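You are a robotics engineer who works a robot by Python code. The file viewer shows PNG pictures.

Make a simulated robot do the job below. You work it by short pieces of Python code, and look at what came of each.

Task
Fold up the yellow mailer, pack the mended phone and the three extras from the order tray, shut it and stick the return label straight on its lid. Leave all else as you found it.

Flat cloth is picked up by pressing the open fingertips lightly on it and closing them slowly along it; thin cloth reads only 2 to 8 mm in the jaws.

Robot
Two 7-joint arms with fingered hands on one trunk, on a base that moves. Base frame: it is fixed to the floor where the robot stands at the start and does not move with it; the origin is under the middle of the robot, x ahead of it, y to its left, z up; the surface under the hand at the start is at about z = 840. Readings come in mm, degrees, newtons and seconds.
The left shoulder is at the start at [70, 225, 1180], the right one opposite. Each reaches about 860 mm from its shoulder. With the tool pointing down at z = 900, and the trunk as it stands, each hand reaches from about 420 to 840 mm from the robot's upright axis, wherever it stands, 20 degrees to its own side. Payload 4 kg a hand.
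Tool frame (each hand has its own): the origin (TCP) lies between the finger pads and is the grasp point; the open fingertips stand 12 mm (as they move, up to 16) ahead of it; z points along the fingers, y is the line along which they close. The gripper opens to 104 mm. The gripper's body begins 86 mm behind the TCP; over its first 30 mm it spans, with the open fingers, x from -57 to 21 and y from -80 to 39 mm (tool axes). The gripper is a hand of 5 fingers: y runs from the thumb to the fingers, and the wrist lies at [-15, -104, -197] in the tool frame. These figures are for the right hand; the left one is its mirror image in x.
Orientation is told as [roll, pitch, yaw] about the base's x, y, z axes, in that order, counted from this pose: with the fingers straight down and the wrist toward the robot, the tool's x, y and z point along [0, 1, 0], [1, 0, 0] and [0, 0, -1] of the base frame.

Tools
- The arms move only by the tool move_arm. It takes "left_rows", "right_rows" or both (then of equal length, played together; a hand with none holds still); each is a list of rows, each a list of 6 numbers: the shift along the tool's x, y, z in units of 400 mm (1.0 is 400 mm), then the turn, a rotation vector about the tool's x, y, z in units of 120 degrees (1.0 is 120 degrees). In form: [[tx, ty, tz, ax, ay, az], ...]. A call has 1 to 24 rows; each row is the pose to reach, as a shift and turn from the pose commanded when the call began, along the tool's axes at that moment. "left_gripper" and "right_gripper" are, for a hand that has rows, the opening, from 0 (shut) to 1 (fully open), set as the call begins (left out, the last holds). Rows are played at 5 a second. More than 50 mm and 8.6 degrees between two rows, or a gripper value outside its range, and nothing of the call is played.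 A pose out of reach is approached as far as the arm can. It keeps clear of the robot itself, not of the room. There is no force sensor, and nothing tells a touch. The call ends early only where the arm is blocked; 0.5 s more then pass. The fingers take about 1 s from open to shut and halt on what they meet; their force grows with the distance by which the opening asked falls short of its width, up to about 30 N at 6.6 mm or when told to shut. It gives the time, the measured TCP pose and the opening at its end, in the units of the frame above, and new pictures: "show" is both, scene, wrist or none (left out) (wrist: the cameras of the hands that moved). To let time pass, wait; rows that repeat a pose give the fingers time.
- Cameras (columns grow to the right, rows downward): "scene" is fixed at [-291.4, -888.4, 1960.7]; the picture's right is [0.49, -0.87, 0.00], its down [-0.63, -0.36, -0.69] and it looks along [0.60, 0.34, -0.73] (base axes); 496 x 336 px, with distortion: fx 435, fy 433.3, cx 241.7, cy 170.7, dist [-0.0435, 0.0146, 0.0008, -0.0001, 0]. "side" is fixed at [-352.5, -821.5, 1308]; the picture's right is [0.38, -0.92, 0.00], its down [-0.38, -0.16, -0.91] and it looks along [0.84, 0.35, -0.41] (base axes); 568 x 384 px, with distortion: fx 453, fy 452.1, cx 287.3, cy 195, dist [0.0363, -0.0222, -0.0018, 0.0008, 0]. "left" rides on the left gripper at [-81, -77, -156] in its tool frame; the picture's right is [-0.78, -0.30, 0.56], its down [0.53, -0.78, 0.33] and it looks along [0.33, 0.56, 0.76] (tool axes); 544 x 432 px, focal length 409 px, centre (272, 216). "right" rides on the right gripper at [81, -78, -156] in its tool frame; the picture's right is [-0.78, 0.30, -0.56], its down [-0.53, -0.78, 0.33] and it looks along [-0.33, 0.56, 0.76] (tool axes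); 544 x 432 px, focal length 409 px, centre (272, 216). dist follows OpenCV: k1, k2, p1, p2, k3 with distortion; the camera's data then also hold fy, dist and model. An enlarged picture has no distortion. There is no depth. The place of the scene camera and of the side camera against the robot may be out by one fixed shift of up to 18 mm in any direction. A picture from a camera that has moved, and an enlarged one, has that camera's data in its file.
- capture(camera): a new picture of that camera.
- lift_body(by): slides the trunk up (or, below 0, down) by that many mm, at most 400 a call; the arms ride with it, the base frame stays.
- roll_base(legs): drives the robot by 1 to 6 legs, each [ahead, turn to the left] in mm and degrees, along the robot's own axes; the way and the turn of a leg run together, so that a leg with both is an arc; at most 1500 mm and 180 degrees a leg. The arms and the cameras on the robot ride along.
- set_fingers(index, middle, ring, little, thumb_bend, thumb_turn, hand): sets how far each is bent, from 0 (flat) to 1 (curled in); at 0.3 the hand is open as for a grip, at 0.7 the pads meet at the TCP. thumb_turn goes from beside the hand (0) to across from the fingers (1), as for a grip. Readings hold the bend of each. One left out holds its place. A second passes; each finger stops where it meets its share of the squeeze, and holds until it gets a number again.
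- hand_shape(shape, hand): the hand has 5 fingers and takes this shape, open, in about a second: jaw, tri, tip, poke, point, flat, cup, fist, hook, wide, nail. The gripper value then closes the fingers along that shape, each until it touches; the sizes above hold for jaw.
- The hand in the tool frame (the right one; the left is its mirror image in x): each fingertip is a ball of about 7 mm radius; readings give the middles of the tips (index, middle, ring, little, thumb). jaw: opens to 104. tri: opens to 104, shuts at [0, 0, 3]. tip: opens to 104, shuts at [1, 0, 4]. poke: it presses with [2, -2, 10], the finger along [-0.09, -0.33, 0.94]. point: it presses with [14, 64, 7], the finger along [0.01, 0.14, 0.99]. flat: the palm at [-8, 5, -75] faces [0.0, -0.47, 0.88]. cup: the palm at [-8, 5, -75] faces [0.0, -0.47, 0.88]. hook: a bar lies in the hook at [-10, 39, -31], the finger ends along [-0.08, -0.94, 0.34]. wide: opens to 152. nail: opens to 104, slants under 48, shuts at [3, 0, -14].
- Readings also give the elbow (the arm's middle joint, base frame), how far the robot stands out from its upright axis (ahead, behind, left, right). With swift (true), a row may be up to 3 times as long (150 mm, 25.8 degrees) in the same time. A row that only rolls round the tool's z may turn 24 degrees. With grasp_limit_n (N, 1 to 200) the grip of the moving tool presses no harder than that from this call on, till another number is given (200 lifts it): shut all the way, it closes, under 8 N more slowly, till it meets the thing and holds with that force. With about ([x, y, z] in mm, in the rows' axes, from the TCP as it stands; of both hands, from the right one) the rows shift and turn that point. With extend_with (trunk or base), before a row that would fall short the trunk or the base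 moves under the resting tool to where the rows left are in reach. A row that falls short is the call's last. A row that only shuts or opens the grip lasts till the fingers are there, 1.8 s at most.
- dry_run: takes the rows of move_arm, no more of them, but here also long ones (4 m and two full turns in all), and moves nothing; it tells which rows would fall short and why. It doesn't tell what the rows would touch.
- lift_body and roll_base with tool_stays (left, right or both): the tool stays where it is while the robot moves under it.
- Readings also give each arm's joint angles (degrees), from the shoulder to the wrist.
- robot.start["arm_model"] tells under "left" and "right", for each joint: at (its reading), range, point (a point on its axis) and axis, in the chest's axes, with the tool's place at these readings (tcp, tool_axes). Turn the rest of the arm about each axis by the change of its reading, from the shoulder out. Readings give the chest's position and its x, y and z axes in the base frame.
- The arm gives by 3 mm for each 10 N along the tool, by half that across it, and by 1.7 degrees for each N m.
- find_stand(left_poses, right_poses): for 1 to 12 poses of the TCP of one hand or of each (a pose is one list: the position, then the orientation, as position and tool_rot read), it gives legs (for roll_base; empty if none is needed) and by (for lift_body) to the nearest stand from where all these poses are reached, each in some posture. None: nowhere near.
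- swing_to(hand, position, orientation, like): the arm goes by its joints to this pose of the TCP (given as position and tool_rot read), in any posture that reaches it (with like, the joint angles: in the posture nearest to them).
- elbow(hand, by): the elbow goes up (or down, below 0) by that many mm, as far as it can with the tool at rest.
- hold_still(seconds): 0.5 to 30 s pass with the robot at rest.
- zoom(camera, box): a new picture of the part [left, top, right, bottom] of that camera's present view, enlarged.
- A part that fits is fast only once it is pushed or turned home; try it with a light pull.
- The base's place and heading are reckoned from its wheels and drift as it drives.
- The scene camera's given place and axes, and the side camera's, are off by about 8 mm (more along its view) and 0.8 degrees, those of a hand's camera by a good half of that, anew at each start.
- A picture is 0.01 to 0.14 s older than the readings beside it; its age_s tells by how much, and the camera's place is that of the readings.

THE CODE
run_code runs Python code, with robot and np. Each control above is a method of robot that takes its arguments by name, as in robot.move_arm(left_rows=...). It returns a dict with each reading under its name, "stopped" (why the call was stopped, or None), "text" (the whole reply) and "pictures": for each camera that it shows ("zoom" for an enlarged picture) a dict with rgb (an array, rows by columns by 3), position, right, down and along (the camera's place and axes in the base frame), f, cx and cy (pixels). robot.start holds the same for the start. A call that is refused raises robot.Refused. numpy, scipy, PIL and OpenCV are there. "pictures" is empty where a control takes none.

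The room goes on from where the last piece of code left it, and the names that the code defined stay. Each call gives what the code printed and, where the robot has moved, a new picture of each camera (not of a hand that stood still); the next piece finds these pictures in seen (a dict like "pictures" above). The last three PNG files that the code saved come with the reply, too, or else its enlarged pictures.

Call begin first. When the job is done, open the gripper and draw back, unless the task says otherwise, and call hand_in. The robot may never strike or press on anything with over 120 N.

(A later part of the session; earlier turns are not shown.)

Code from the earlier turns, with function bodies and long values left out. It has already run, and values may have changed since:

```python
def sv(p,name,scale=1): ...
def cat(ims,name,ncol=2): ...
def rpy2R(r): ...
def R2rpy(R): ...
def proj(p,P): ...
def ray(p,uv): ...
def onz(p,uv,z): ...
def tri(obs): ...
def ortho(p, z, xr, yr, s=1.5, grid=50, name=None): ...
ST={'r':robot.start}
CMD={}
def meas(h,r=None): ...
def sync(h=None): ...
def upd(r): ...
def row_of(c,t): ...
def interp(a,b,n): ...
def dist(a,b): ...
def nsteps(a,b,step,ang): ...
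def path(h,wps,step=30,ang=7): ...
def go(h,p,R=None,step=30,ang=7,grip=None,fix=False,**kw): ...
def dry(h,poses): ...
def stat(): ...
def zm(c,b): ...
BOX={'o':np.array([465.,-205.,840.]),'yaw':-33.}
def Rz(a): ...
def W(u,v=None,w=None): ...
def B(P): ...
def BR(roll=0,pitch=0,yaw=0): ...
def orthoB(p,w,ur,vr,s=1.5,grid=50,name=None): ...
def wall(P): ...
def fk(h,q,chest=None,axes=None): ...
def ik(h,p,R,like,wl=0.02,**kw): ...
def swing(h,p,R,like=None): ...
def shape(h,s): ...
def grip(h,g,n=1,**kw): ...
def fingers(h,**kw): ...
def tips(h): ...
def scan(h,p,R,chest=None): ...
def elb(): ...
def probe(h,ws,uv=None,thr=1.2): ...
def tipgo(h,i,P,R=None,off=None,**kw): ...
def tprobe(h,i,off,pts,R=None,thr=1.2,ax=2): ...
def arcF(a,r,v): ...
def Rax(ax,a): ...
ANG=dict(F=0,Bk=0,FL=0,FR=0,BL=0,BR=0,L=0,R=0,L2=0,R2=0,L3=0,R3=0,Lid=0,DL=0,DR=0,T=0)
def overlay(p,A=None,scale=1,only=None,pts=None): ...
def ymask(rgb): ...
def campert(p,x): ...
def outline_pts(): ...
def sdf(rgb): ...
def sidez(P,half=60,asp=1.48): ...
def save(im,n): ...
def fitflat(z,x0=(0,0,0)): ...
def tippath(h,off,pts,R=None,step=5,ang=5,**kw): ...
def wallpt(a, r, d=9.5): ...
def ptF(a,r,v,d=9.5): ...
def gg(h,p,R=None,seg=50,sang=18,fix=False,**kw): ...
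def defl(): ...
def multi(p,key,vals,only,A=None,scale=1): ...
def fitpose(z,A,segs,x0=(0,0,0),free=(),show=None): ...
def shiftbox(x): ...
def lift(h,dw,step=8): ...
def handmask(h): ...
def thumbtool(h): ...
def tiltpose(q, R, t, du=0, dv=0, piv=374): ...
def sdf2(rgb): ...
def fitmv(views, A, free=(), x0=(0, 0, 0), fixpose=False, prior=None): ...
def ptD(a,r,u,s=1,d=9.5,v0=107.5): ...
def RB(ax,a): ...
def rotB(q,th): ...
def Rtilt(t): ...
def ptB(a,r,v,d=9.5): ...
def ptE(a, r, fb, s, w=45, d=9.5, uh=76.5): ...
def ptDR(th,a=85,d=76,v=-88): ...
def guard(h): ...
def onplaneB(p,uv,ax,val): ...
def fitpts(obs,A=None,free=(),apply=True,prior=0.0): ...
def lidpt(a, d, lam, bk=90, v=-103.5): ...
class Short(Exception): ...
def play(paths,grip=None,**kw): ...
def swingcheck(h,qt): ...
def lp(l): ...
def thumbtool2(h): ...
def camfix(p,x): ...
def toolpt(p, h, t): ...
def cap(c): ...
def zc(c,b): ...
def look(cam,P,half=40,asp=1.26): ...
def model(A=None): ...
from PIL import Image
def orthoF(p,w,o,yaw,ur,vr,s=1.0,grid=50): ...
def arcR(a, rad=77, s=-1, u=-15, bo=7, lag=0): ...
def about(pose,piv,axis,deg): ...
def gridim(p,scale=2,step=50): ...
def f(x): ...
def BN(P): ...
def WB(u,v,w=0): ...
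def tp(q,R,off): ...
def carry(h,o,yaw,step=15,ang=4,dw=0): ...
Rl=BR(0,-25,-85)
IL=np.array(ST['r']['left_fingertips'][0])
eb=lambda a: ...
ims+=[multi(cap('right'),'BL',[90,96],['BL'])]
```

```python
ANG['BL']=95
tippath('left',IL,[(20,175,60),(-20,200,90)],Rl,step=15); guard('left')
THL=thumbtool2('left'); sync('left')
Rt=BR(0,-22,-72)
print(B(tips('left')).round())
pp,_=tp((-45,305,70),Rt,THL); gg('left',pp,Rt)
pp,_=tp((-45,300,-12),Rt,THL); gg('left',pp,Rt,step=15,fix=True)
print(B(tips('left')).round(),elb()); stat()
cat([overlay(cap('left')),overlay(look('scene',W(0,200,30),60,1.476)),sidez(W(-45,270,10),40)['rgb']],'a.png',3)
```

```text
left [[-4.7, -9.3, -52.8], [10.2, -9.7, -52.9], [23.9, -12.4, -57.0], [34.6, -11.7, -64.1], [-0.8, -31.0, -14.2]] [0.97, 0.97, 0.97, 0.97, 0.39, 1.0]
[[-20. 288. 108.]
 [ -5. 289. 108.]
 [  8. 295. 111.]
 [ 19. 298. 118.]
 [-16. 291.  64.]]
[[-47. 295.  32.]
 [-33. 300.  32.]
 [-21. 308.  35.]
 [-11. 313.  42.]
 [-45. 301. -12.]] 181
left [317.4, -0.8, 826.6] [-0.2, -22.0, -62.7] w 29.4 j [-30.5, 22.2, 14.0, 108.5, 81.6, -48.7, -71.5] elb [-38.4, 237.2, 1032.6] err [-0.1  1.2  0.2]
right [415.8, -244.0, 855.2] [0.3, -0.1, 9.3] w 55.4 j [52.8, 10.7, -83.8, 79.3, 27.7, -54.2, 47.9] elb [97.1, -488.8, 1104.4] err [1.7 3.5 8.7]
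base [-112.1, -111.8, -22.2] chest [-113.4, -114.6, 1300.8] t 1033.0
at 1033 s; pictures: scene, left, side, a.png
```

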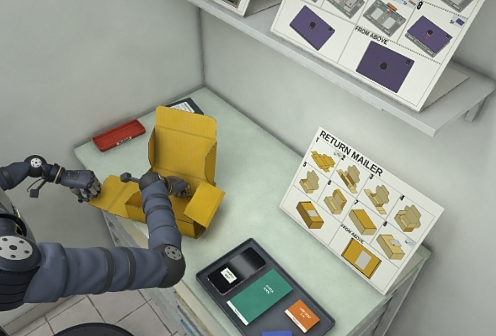

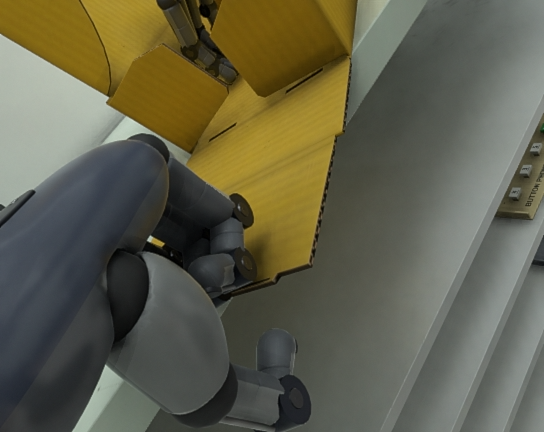

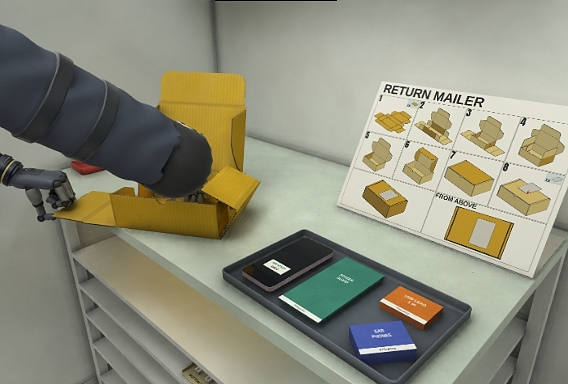

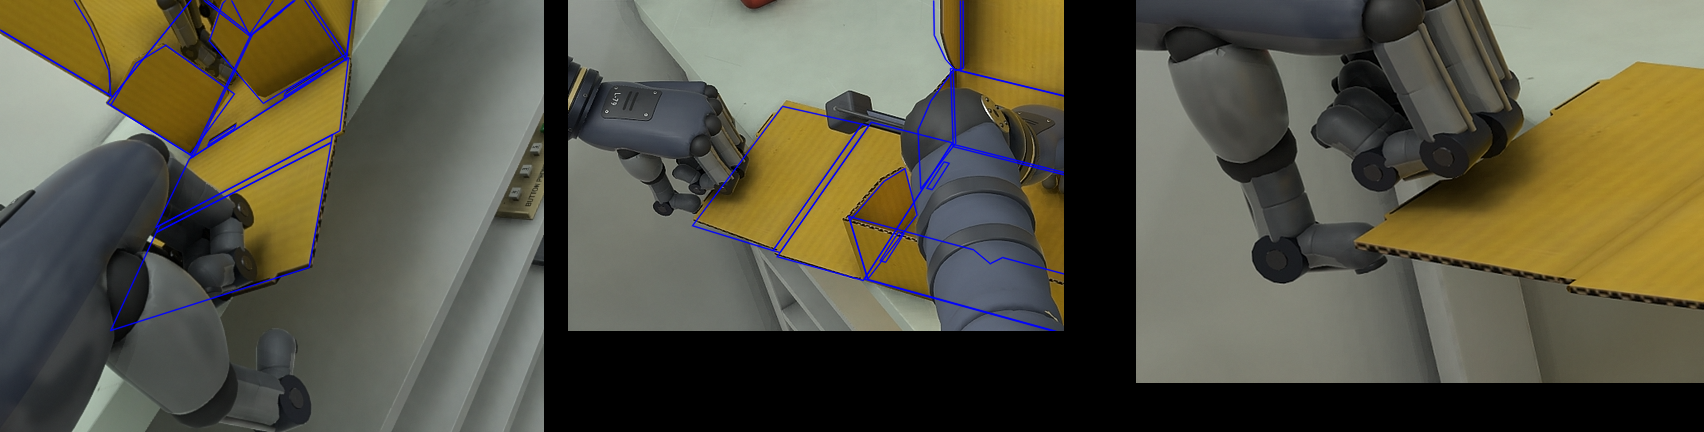

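```python
tippath('left',THL,[(-45,285,-9),(-45,268,-8)],Rt,step=6)
ims=[]
for aa in ((8,16,25,37,50),(62,75,88,100,112)):
    tippath('left',THL,[ptD(a,68,-45,1,v0=198) for a in aa],Rt,step=6); guard('left')
    ims+=[overlay(cap('left'),{'LH':aa[-1]},only=['L','L3']),sidez(W(-45,200,40),50)['rgb']]; print(defl(),elb())
cat(ims,'a.png')
```

```text
[array([-1.6,  1. , -0.3]), array([2.3, 3.2, 8.6])] 186
[array([-1.2,  5.5,  2.4]), array([ 1.9, -0.5,  7. ])] 216
at 1041 s; pictures: scene, left, side, a.png
```

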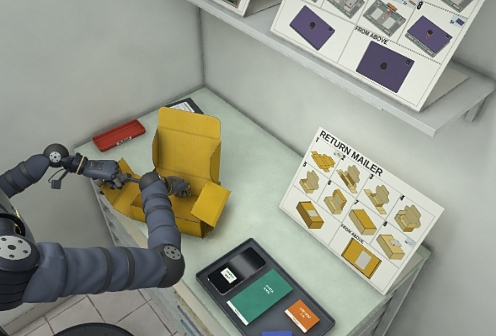

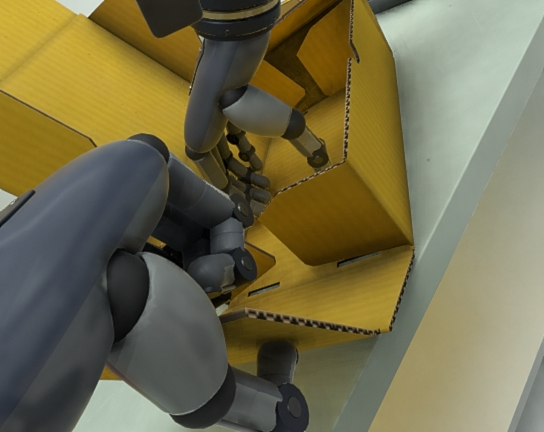

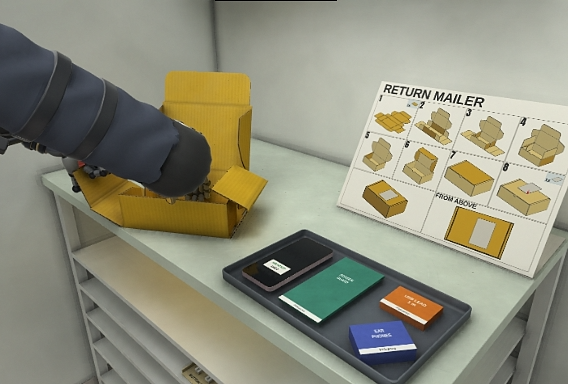

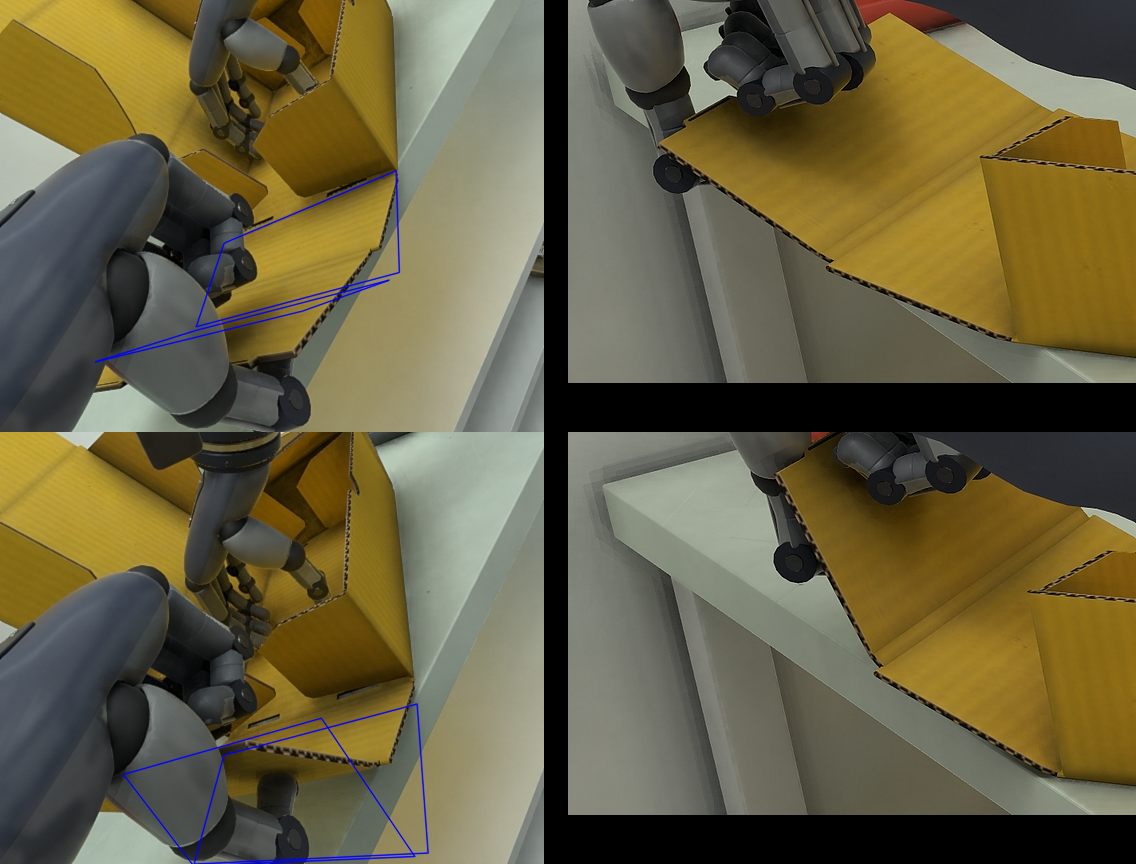

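```python
tippath('left',THL,[(-45,200,68),(-45,218,66)],Rt,step=6)
pl=cap('left'); pr=cap('right'); print(defl())
Image.fromarray(gridim(pl,2)).save('a.png'); Image.fromarray(overlay(pr,scale=1.5)).save('b.png'); sz=sidez(W(-45,200,60),50);Image.fromarray(sz['rgb']).save('c.png')
```

```text
[array([ 0.6,  1.3, -1.1]), array([ 2.4, -0.6,  7. ])]
at 1042 s; pictures: scene, left, side, a.png, b.png, c.png
```

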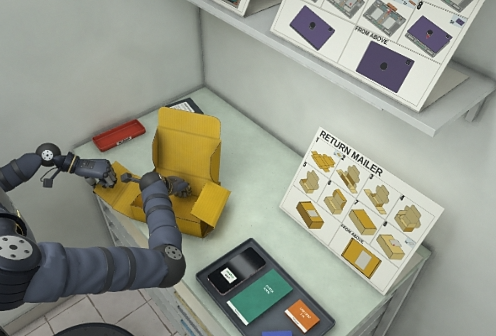

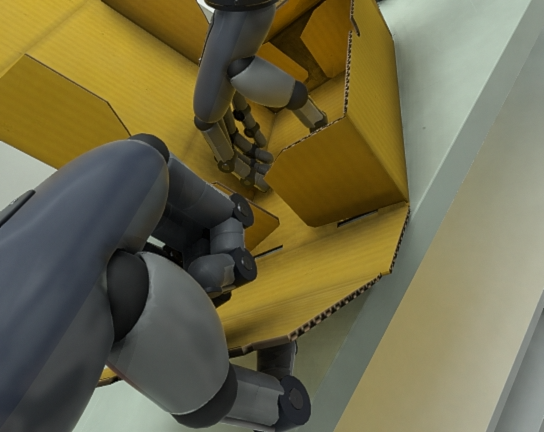

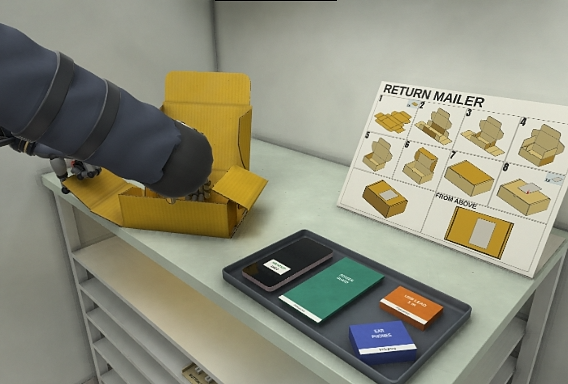

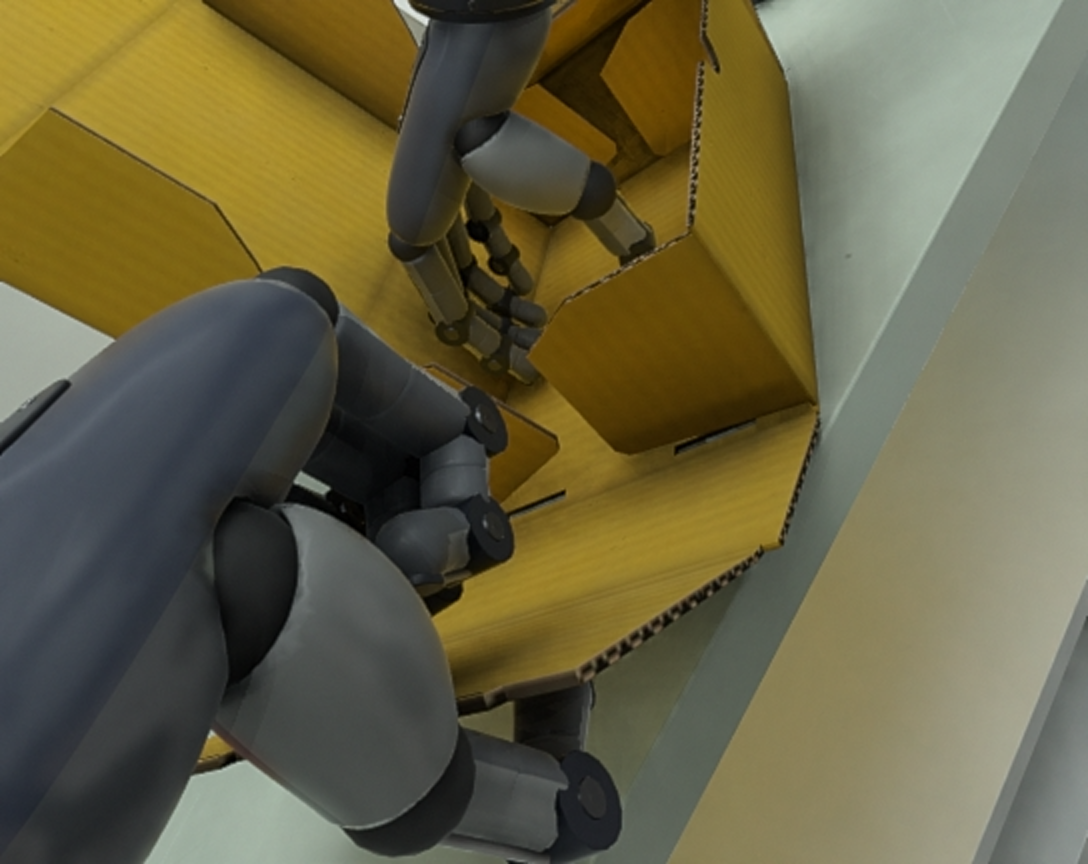

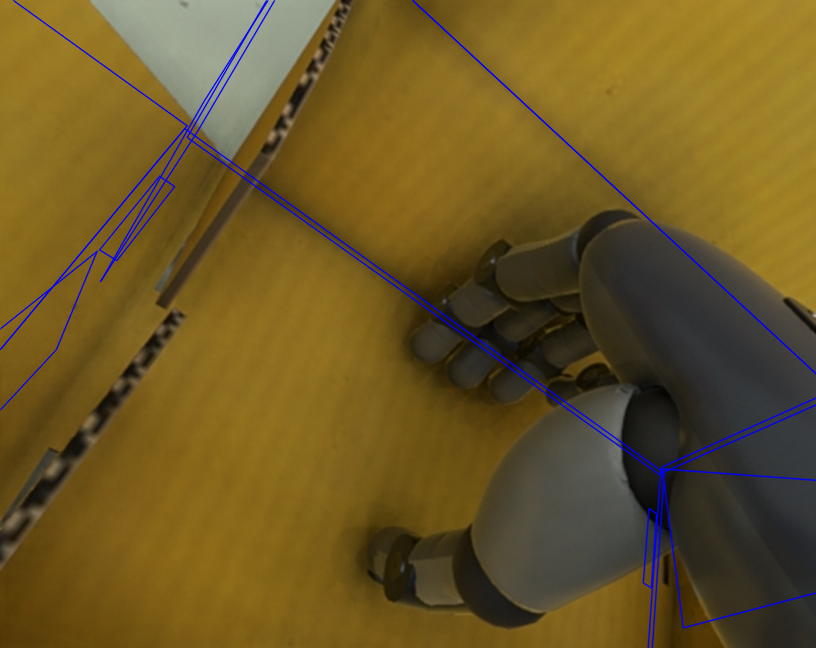

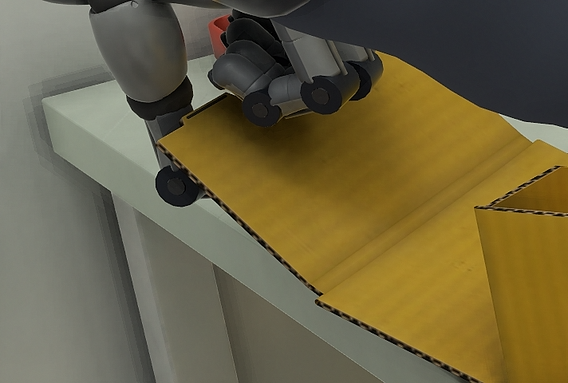

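```python
s=2; ANG.update(L=22,LH=25)
fitpts([(pl,(-77,119,2),(817/s,408/s)),(pl,(-25,113.5,3.4),(675/s,451/s)),(pl,(25,113.5,3.4),(566/s,494/s)),(pl,('F',5),(693/s,232/s)),(pl,('L',1),(781/s,545/s)),(pl,('L3',1),(585/s,677/s)),(pl,('F',4),(702,62)/np.array(2)),(pr,(-25,114.5,3.4),(54/1.5,450/1.5)),(pr,(25,114.5,3.4),(157/1.5,290/1.5))],free=('F','L','LH'))
print(BOX,BN(BOX['o']),B(tips('left')).round(),B(tips('right')).round(), model()['L3'].round())
cat([overlay(pl,scale=1.5),overlay(pr,scale=1.5)],'a.png')
```

```text
fit [  3.4 -16.1   1.4  87.3  21.5  22.2] res [[0.7, 0.4], [0.7, -0.6], [0.5, -0.5], [-1.1, -2.1], [0.5, -0.2], [-0.4, 0.1], [-0.1, -0.5], [-0.5, -1.5], [0.4, -1.8]]
{'o': array([ 400. , -276.2,  840. ]), 'yaw': np.float64(10.653229554767615)} [  -4.  -115.3    0. ] [[-44. 230. 109.]
 [-30. 235. 109.]
 [-19. 243. 113.]
 [ -8. 247. 116.]
 [-43. 236.  65.]] [[ 56.  30.   9.]
 [ 56.  12.   9.]
 [ 58.  -3.  14.]
 [ 58. -19.  26.]
 [-13.  21.  10.]] [[-74. 196.  35.]
 [-71. 251.  87.]
 [ 71. 251.  87.]
 [ 74. 196.  35.]]
at 1042 s; pictures: a.png
```

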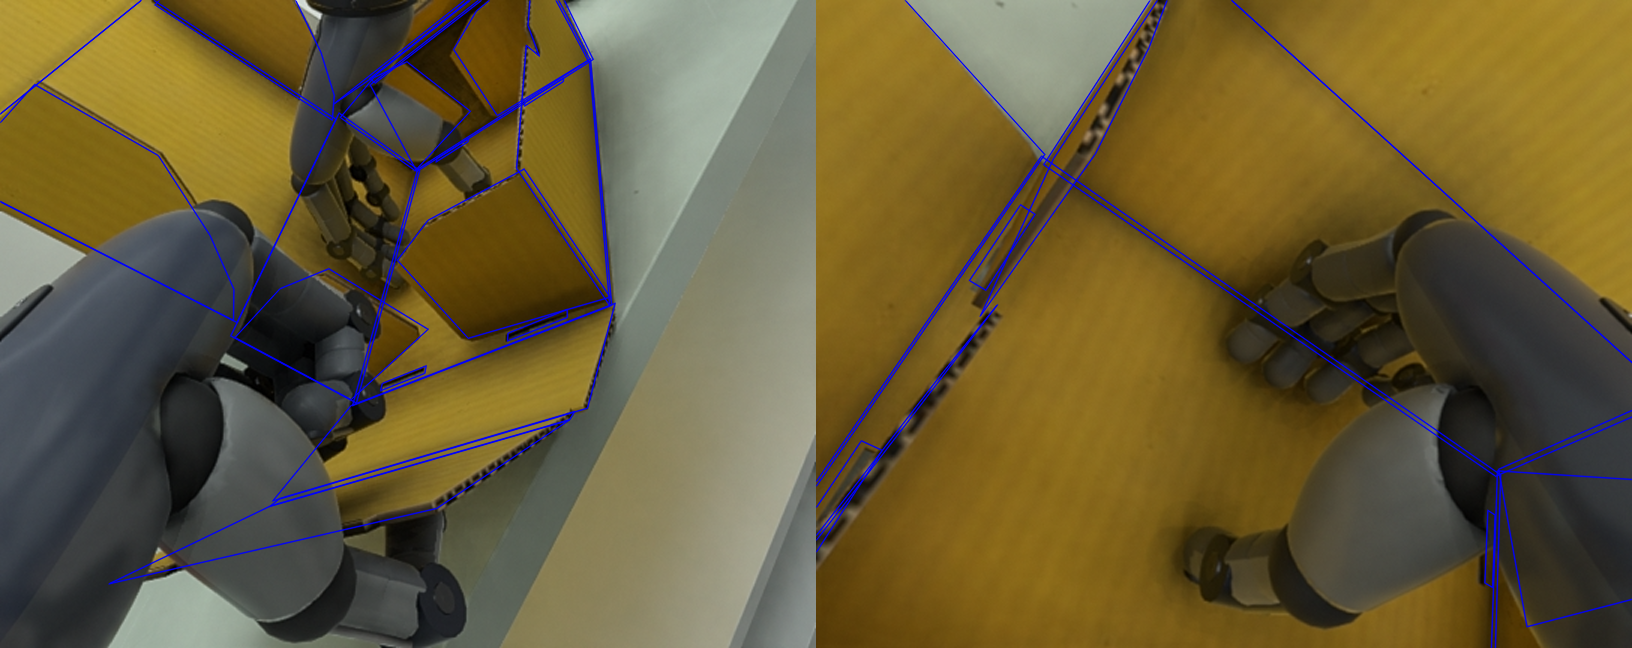

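```python
def inw(L,H,r,u=-30,s=1,n=0):
    # point on the inner side wall, r from its crease, n off its outer face
    a,b,c=np.radians([L,L+H/2,L+H]); o=77.5*np.cos(a)+6.5*np.cos(b)+r*np.cos(c)+n*np.sin(c); w=2+77.5*np.sin(a)+6.5*np.sin(b)+r*np.sin(c)-n*np.cos(c)
    return (u,s*(119+o),w)
print(np.round([inw(21.5,22,76),inw(21.5,22,55),inw(18,22,55),inw(2,90,55)]))
Rj=BR(0,-44,-88)
tippath('left',THL,[(-40,245,58),(-35,255,52)],[BR(0,-33,-80),Rj],step=6); guard('left')
i0=sidez(W(-45,220,60),55)['rgb']
shape('left','jaw'); sync('left')
print(B(CMD['left'][0]).round(), B(tips('left')).round())
i1=sidez(W(-45,220,60),55)['rgb']
cat([i0,i1,cap('left')['rgb']],'a.png',3); stat(); print(elb())
```

```text
[[-30. 252.  86.]
 [-30. 236.  72.]
 [-30. 241.  64.]
 [-30. 199.  64.]]
[-33. 224.  62.] [[-38. 181.  98.]
 [-21. 182.  96.]
 [ -4. 188.  95.]
 [ 11. 202. 104.]
 [-35. 265.  19.]]
left [326.5, -61.9, 901.6] [0.3, -44.1, -77.3] w 99.4 j [-22.1, 20.4, 14.6, 103.9, 106.1, -63.0, -89.9] elb [-7.2, 214.3, 1007.9] err [0. 0. 0.]
right [415.9, -246.6, 855.2] [0.0, -0.2, 9.4] w 55.1 j [52.9, 10.8, -83.8, 79.2, 27.5, -54.2, 47.7] elb [95.6, -487.4, 1106.5] err [1.8 0.9 8.7]
base [-112.1, -111.8, -22.2] chest [-113.4, -115.2, 1300.4] t 1045.1
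191
at 1045 s; pictures: scene, left, side, a.png
```

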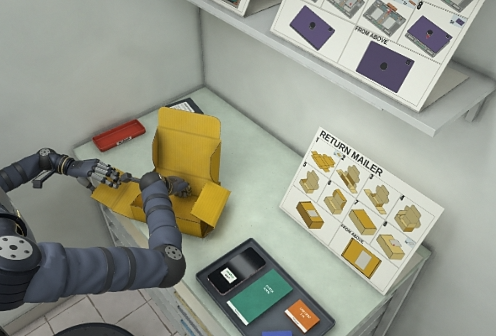

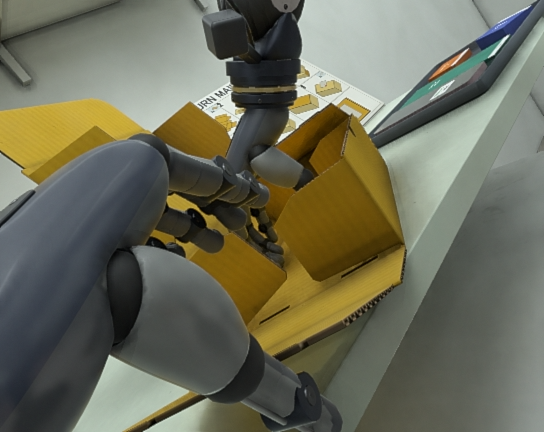

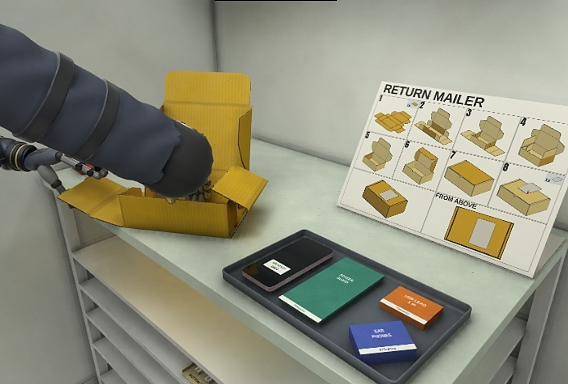

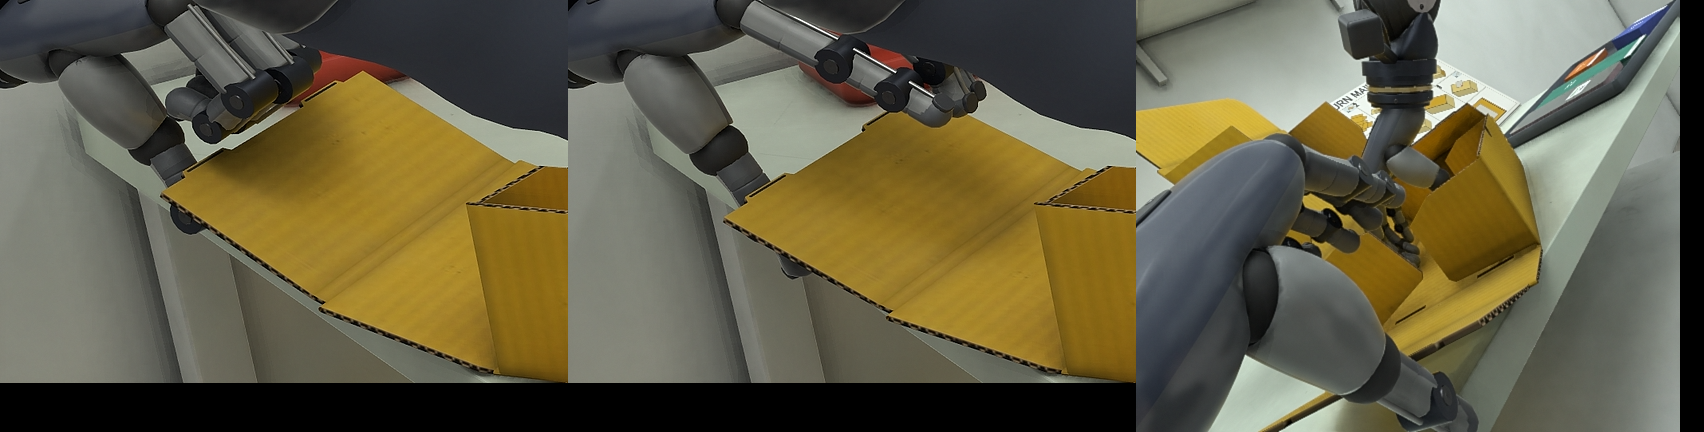

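```python
go('left',W(*inw(17,22,55,u=-33)),BR(0,-46,-90),step=8,fix=True)
grip('left',0,n=2,grasp_limit_n=25)
print(ST['r']['left_gripper_width'],defl())
i0=sidez(W(-45,220,50),55)['rgb']
seq=[(14,32),(10,42),(7,52),(5,62)]
play({'left':path('left',[(W(*inw(L,H,55,u=-33)),BR(0,L+H-86,-90)) for L,H in seq],4,3)})
print(defl(),elb())
i1=sidez(W(-45,220,50),55)['rgb']
cat([i0,i1,overlay(cap('left'),{'L':5,'LH':62},only=['L','L3','F','base'])],'a.png',3)
```

```text
4.1 [array([-1.1, -0.6, -0.1]), array([1.7, 0.6, 8.7])]
[array([ 0.1, -1.8,  0.3]), array([1.6, 0.6, 8.7])] 128
at 1054 s; pictures: scene, left, side, a.png
```

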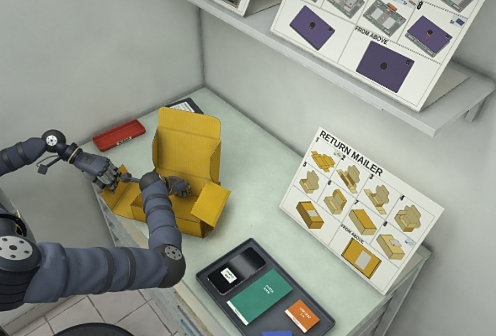

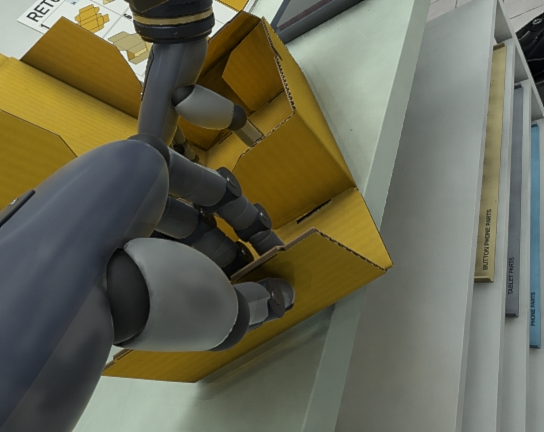

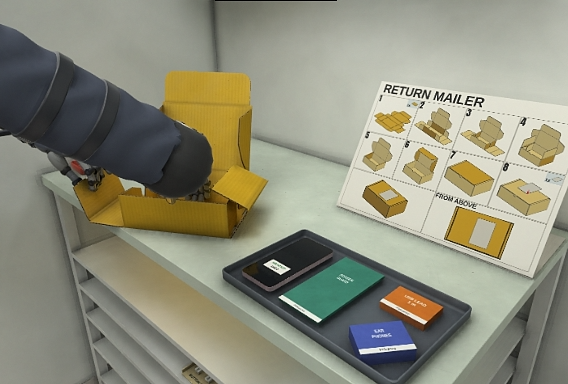

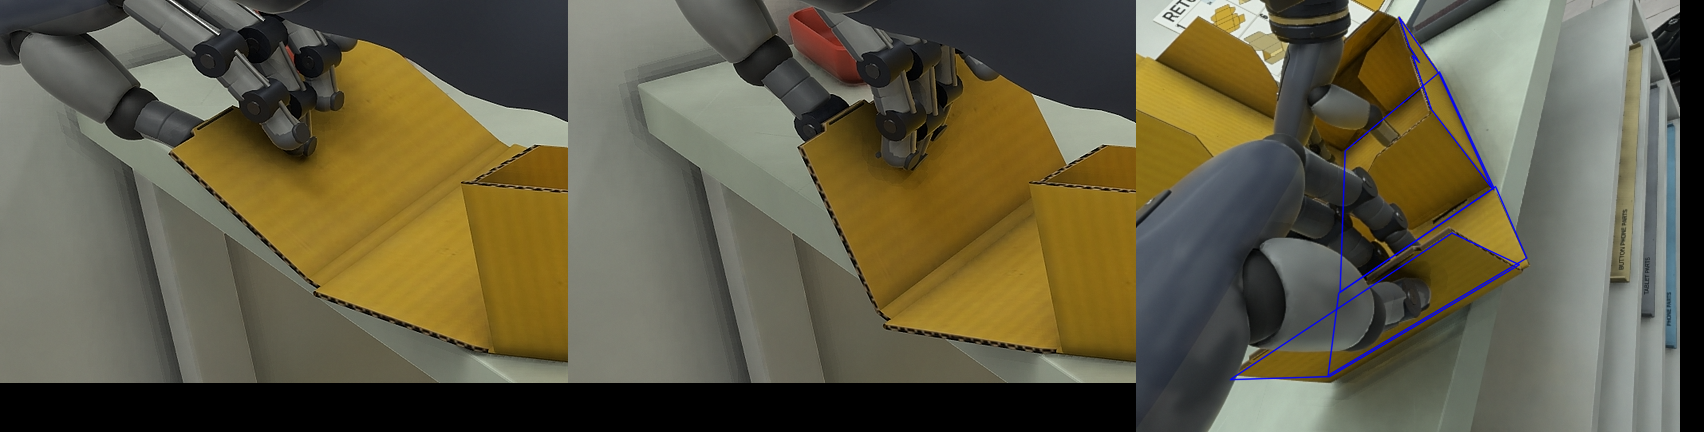

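```python
for seq in ([(4,72),(3,82)],[(3,92),(3,100)]):
    play({'left':path('left',[(W(*inw(L,H,55,u=-33)),BR(0,min(L+H-88,9),-90)) for L,H in seq],4,3)}); guard('left'); print(defl(),elb())
i1=sidez(W(-45,200,50),55)['rgb']; i2=overlay(cap('left'),{'L':3,'LH':100},only=['L','L3','F','base'])
upd(robot.hold_still(seconds=1.5))
play({'left':path('left',[(W(*inw(3,85,55,u=-33)),BR(0,0,-90))],5,4)})
grip('left',0.5,n=3,grasp_limit_n=200)
q=B(CMD['left'][0]); go('left',W(q[0],q[1]+12,q[2]+20),BR(0,-8,-88),step=10); go('left',W(q[0],q[1]+25,125),BR(0,-15,-82),step=12); guard('left')
i3=sidez(W(-45,200,50),55)['rgb']; i4=multi(cap('left'),'LH',[60,75,90],['L3','L'],A={'L':5})
cat([i1,i2,i3,i4],'a.png',2); print(elb())
```

```text
[array([ 0.3, -1.6,  0.2]), array([1.7, 0.6, 8.7])] 125
[array([ 0. , -1.6, -0.2]), array([1.6, 0.7, 8.7])] 138
113
at 1065 s; pictures: scene, left, side, a.png
```

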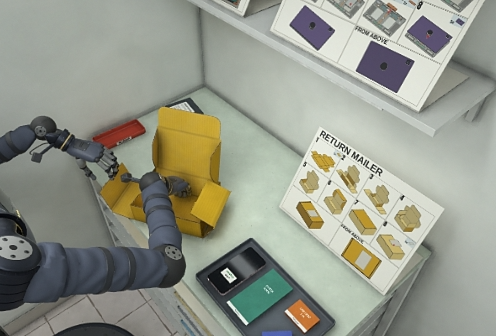

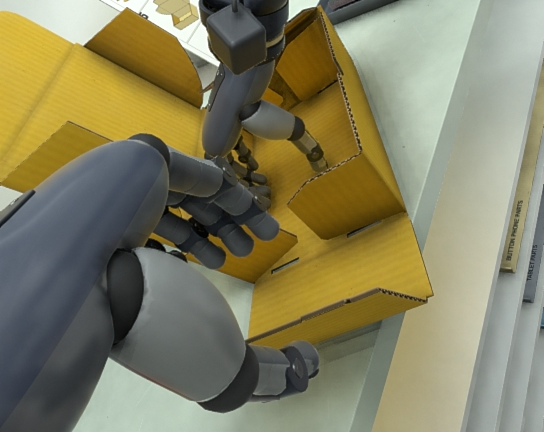

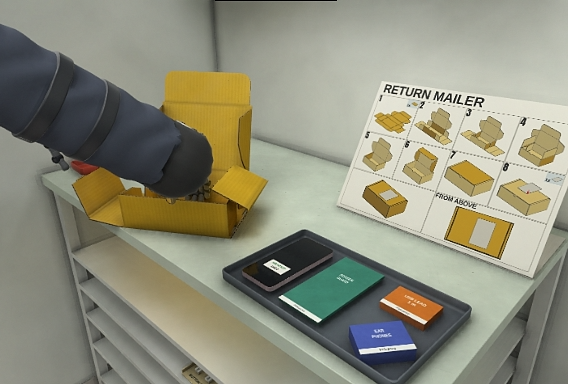

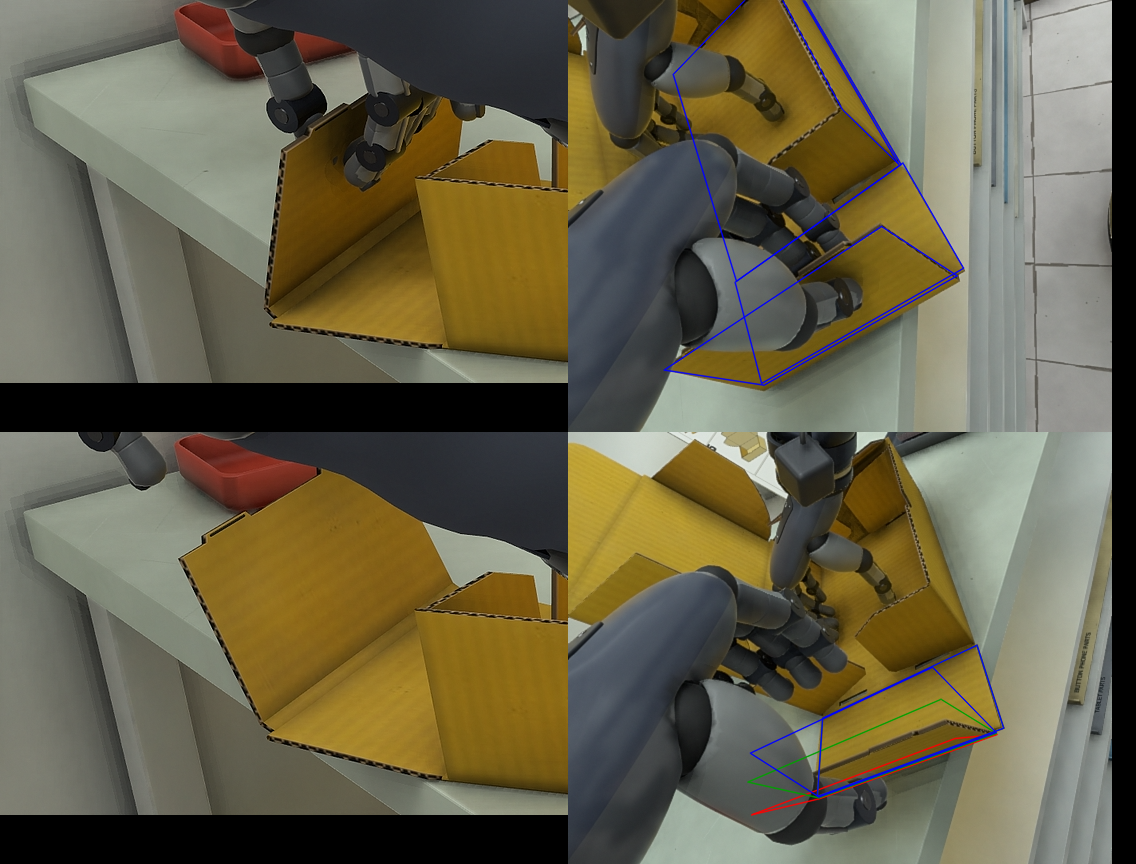

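```python
ANG.update(L=6,LH=65)
q=B(CMD['left'][0]); go('left',W(q[0]-8,q[1],q[2]+8),BR(0,-25,-76),step=12); guard('left')
THL=thumbtool2('left'); sync('left')
Rt=BR(0,-34,-74)
print(B(tips('left')).round())
tippath('left',THL,[(-45,252,110)],Rt,step=10); guard('left')
tippath('left',THL,[inw(6,65,68,-45,n=20)],Rt,step=8); guard('left')
ims=[]
for seq in ([(6,66,68),(5,75,66),(4,85,64),(3,95,62)],[(2,105,62),(1,115,63),(0,125,64)]):
    tippath('left',THL,[inw(L,H,r,-45,n=9) for L,H,r in seq],Rt,step=5); guard('left')
    ims+=[overlay(cap('left'),{'LH':seq[-1][1],'L':seq[-1][0]},only=['L','L3']),sidez(W(-45,190,40),50)['rgb']]; print(defl(),elb())
    if abs(defl()[0][1])>3.5: break
cat(ims,'a.png')
```

```text
left [[-4.9, -9.1, -52.7], [9.2, -10.1, -53.1], [23.6, -11.9, -57.4], [35.1, -12.3, -63.5], [-0.8, -30.6, -13.9]] [0.97, 0.97, 0.97, 0.97, 0.39, 1.0]
[[-55. 254. 175.]
 [-41. 259. 175.]
 [-28. 266. 179.]
 [-18. 271. 184.]
 [-52. 258. 131.]]
[array([ 1.2,  1.6, -1.6]), array([1.9, 0.8, 8.7])] 198
[array([2.4, 1.5, 1.4]), array([1.9, 0.8, 8.7])] 213
at 1079 s; pictures: scene, left, side, a.png
```

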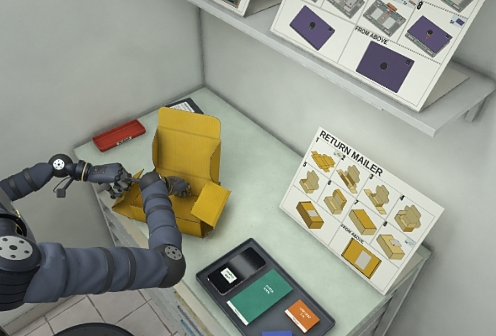

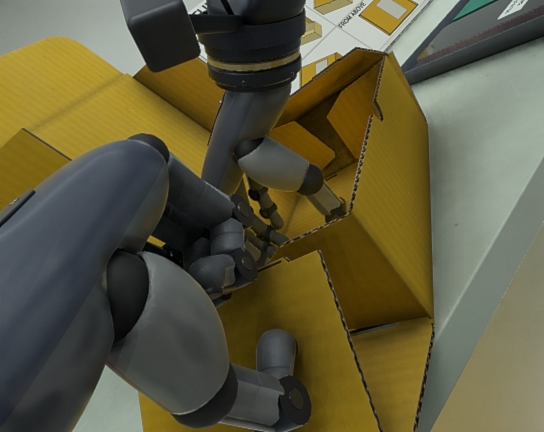

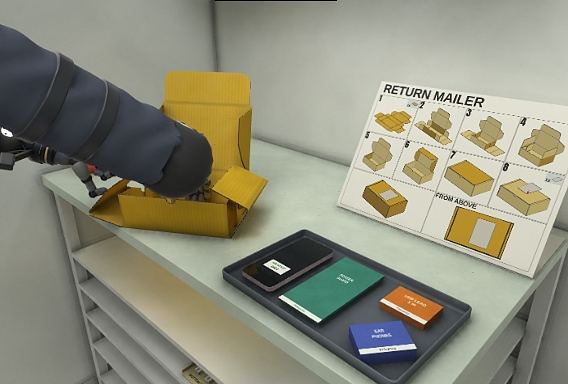

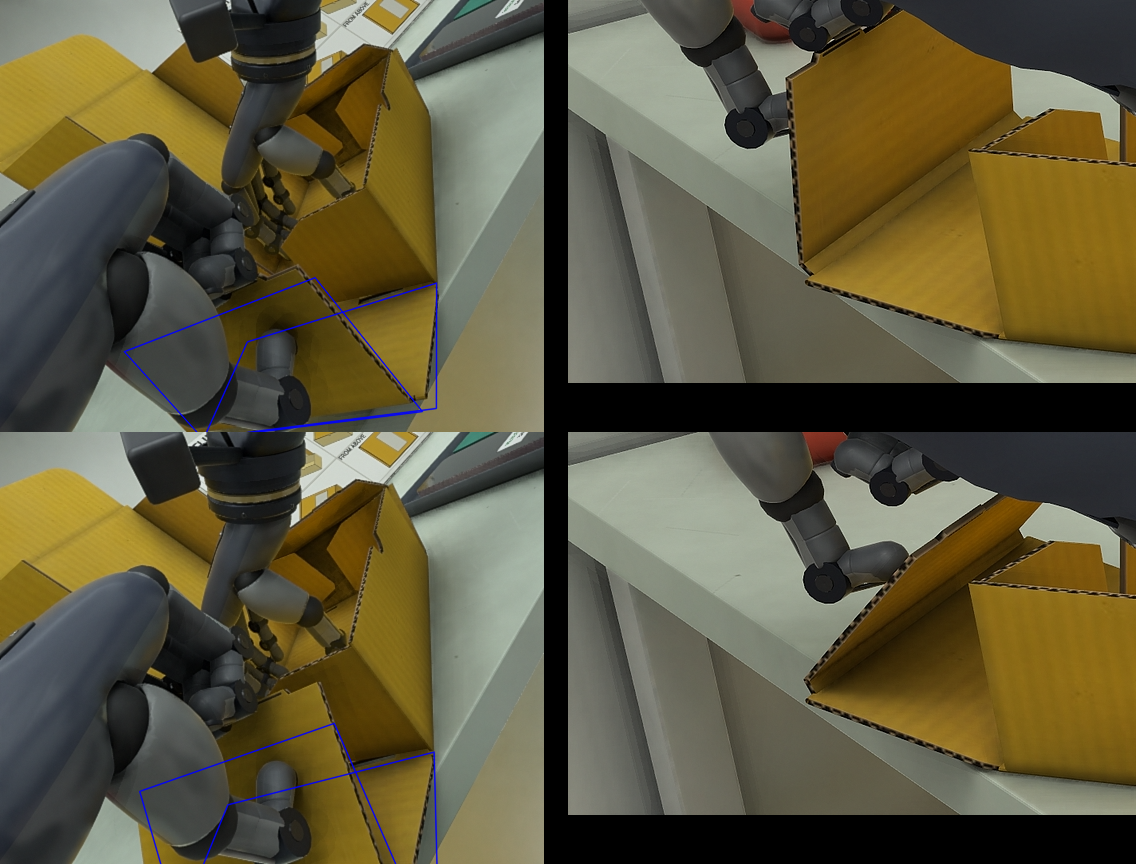

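```python
ims=[]
for seq,pt in (([(0,131,60),(0,138,58)],-42),([(0,144,57),(0,149,56)],-47)):
    tippath('left',THL,[inw(L,H,r,-45,n=9) for L,H,r in seq],BR(0,pt,-74),step=4); guard('left')
    ims+=[multi(cap('left'),'LH',[138,148],['L','L3'],A={'L':0}),multi(sidez(W(-45,170,40),45),'LH',[138,148],['L','L3','FL'],A={'L':0})]; print(defl(),elb())
    if abs(defl()[0][1])>3.5: break
cat(ims,'a.png')
```

```text
[array([ 2.6,  2.3, -0.6]), array([1.8, 0.8, 8.7])] 218
[array([ 1.7,  1.9, -0.4]), array([1.8, 0.8, 8.7])] 237
at 1081 s; pictures: scene, left, side, a.png
```

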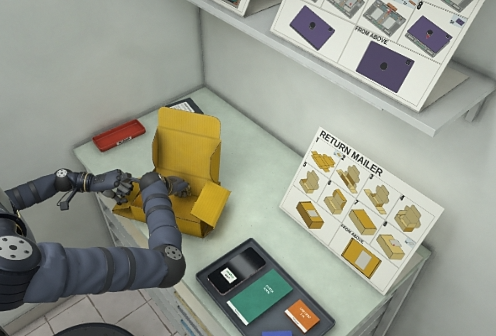

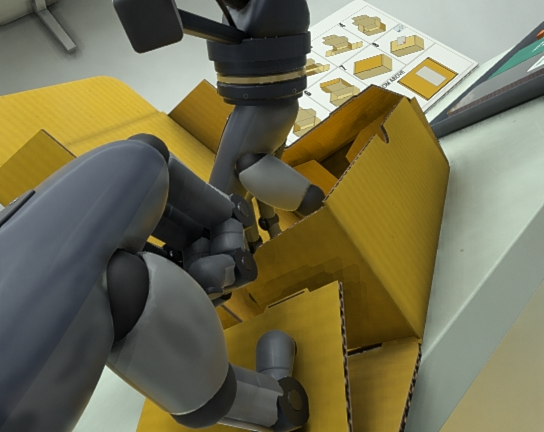

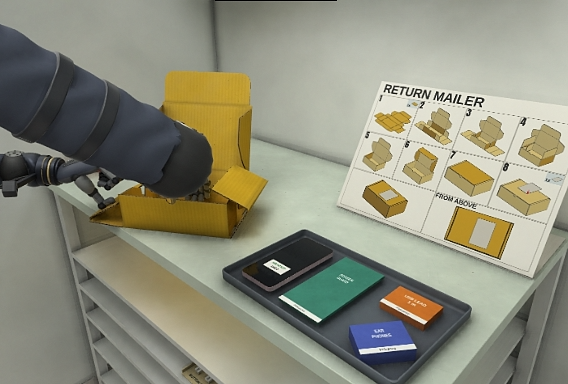

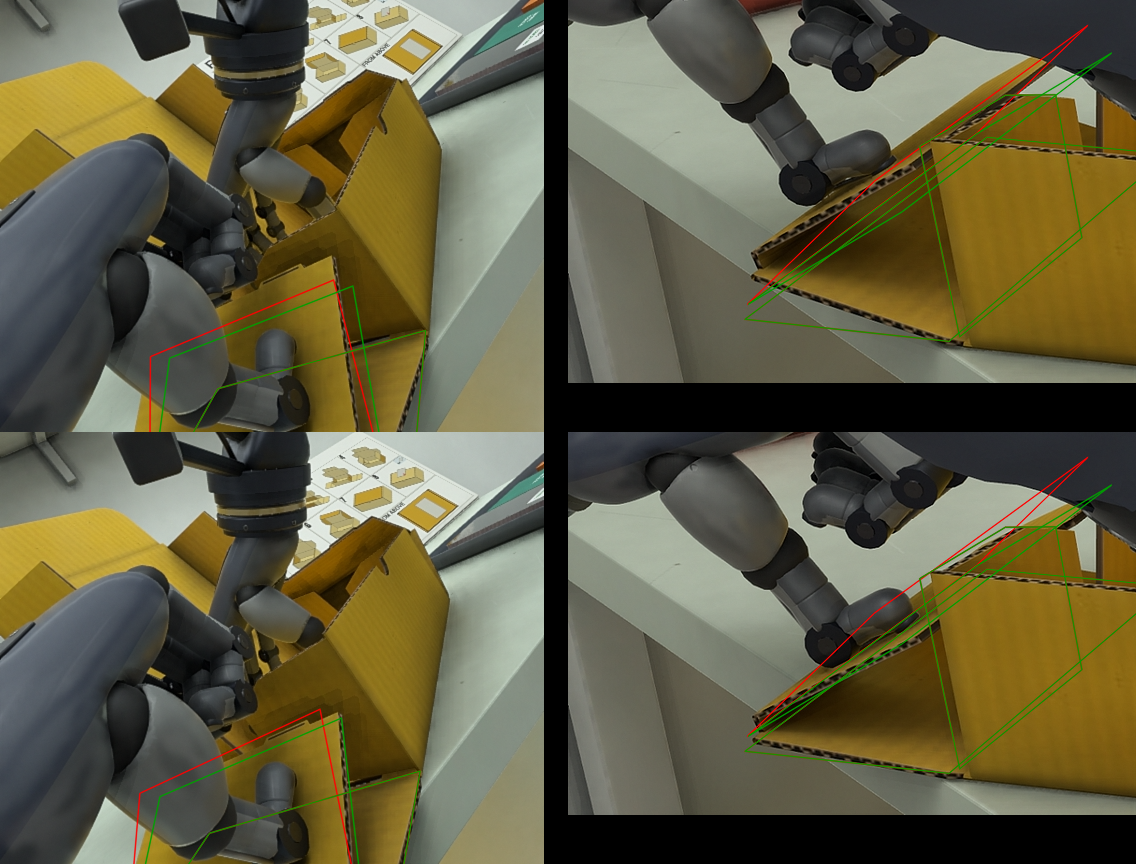

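```python
upd(robot.hold_still(seconds=3))
tippath('left',THL,[inw(3,130,58,-45,n=9),inw(6,110,58,-45,n=9),inw(6,90,58,-45,n=9),inw(6,70,60,-45,n=9)],[BR(0,p,-74) for p in (-42,-36,-34,-34)],step=8); guard('left')
upd(robot.hold_still(seconds=1))
pl=cap('left'); sz=sidez(W(-45,170,40),45)
cat([gridim(pl,1.5),gridim(sz,1.4)],'a.png')
```

```text
at 1088 s; pictures: scene, left, side, a.png
```

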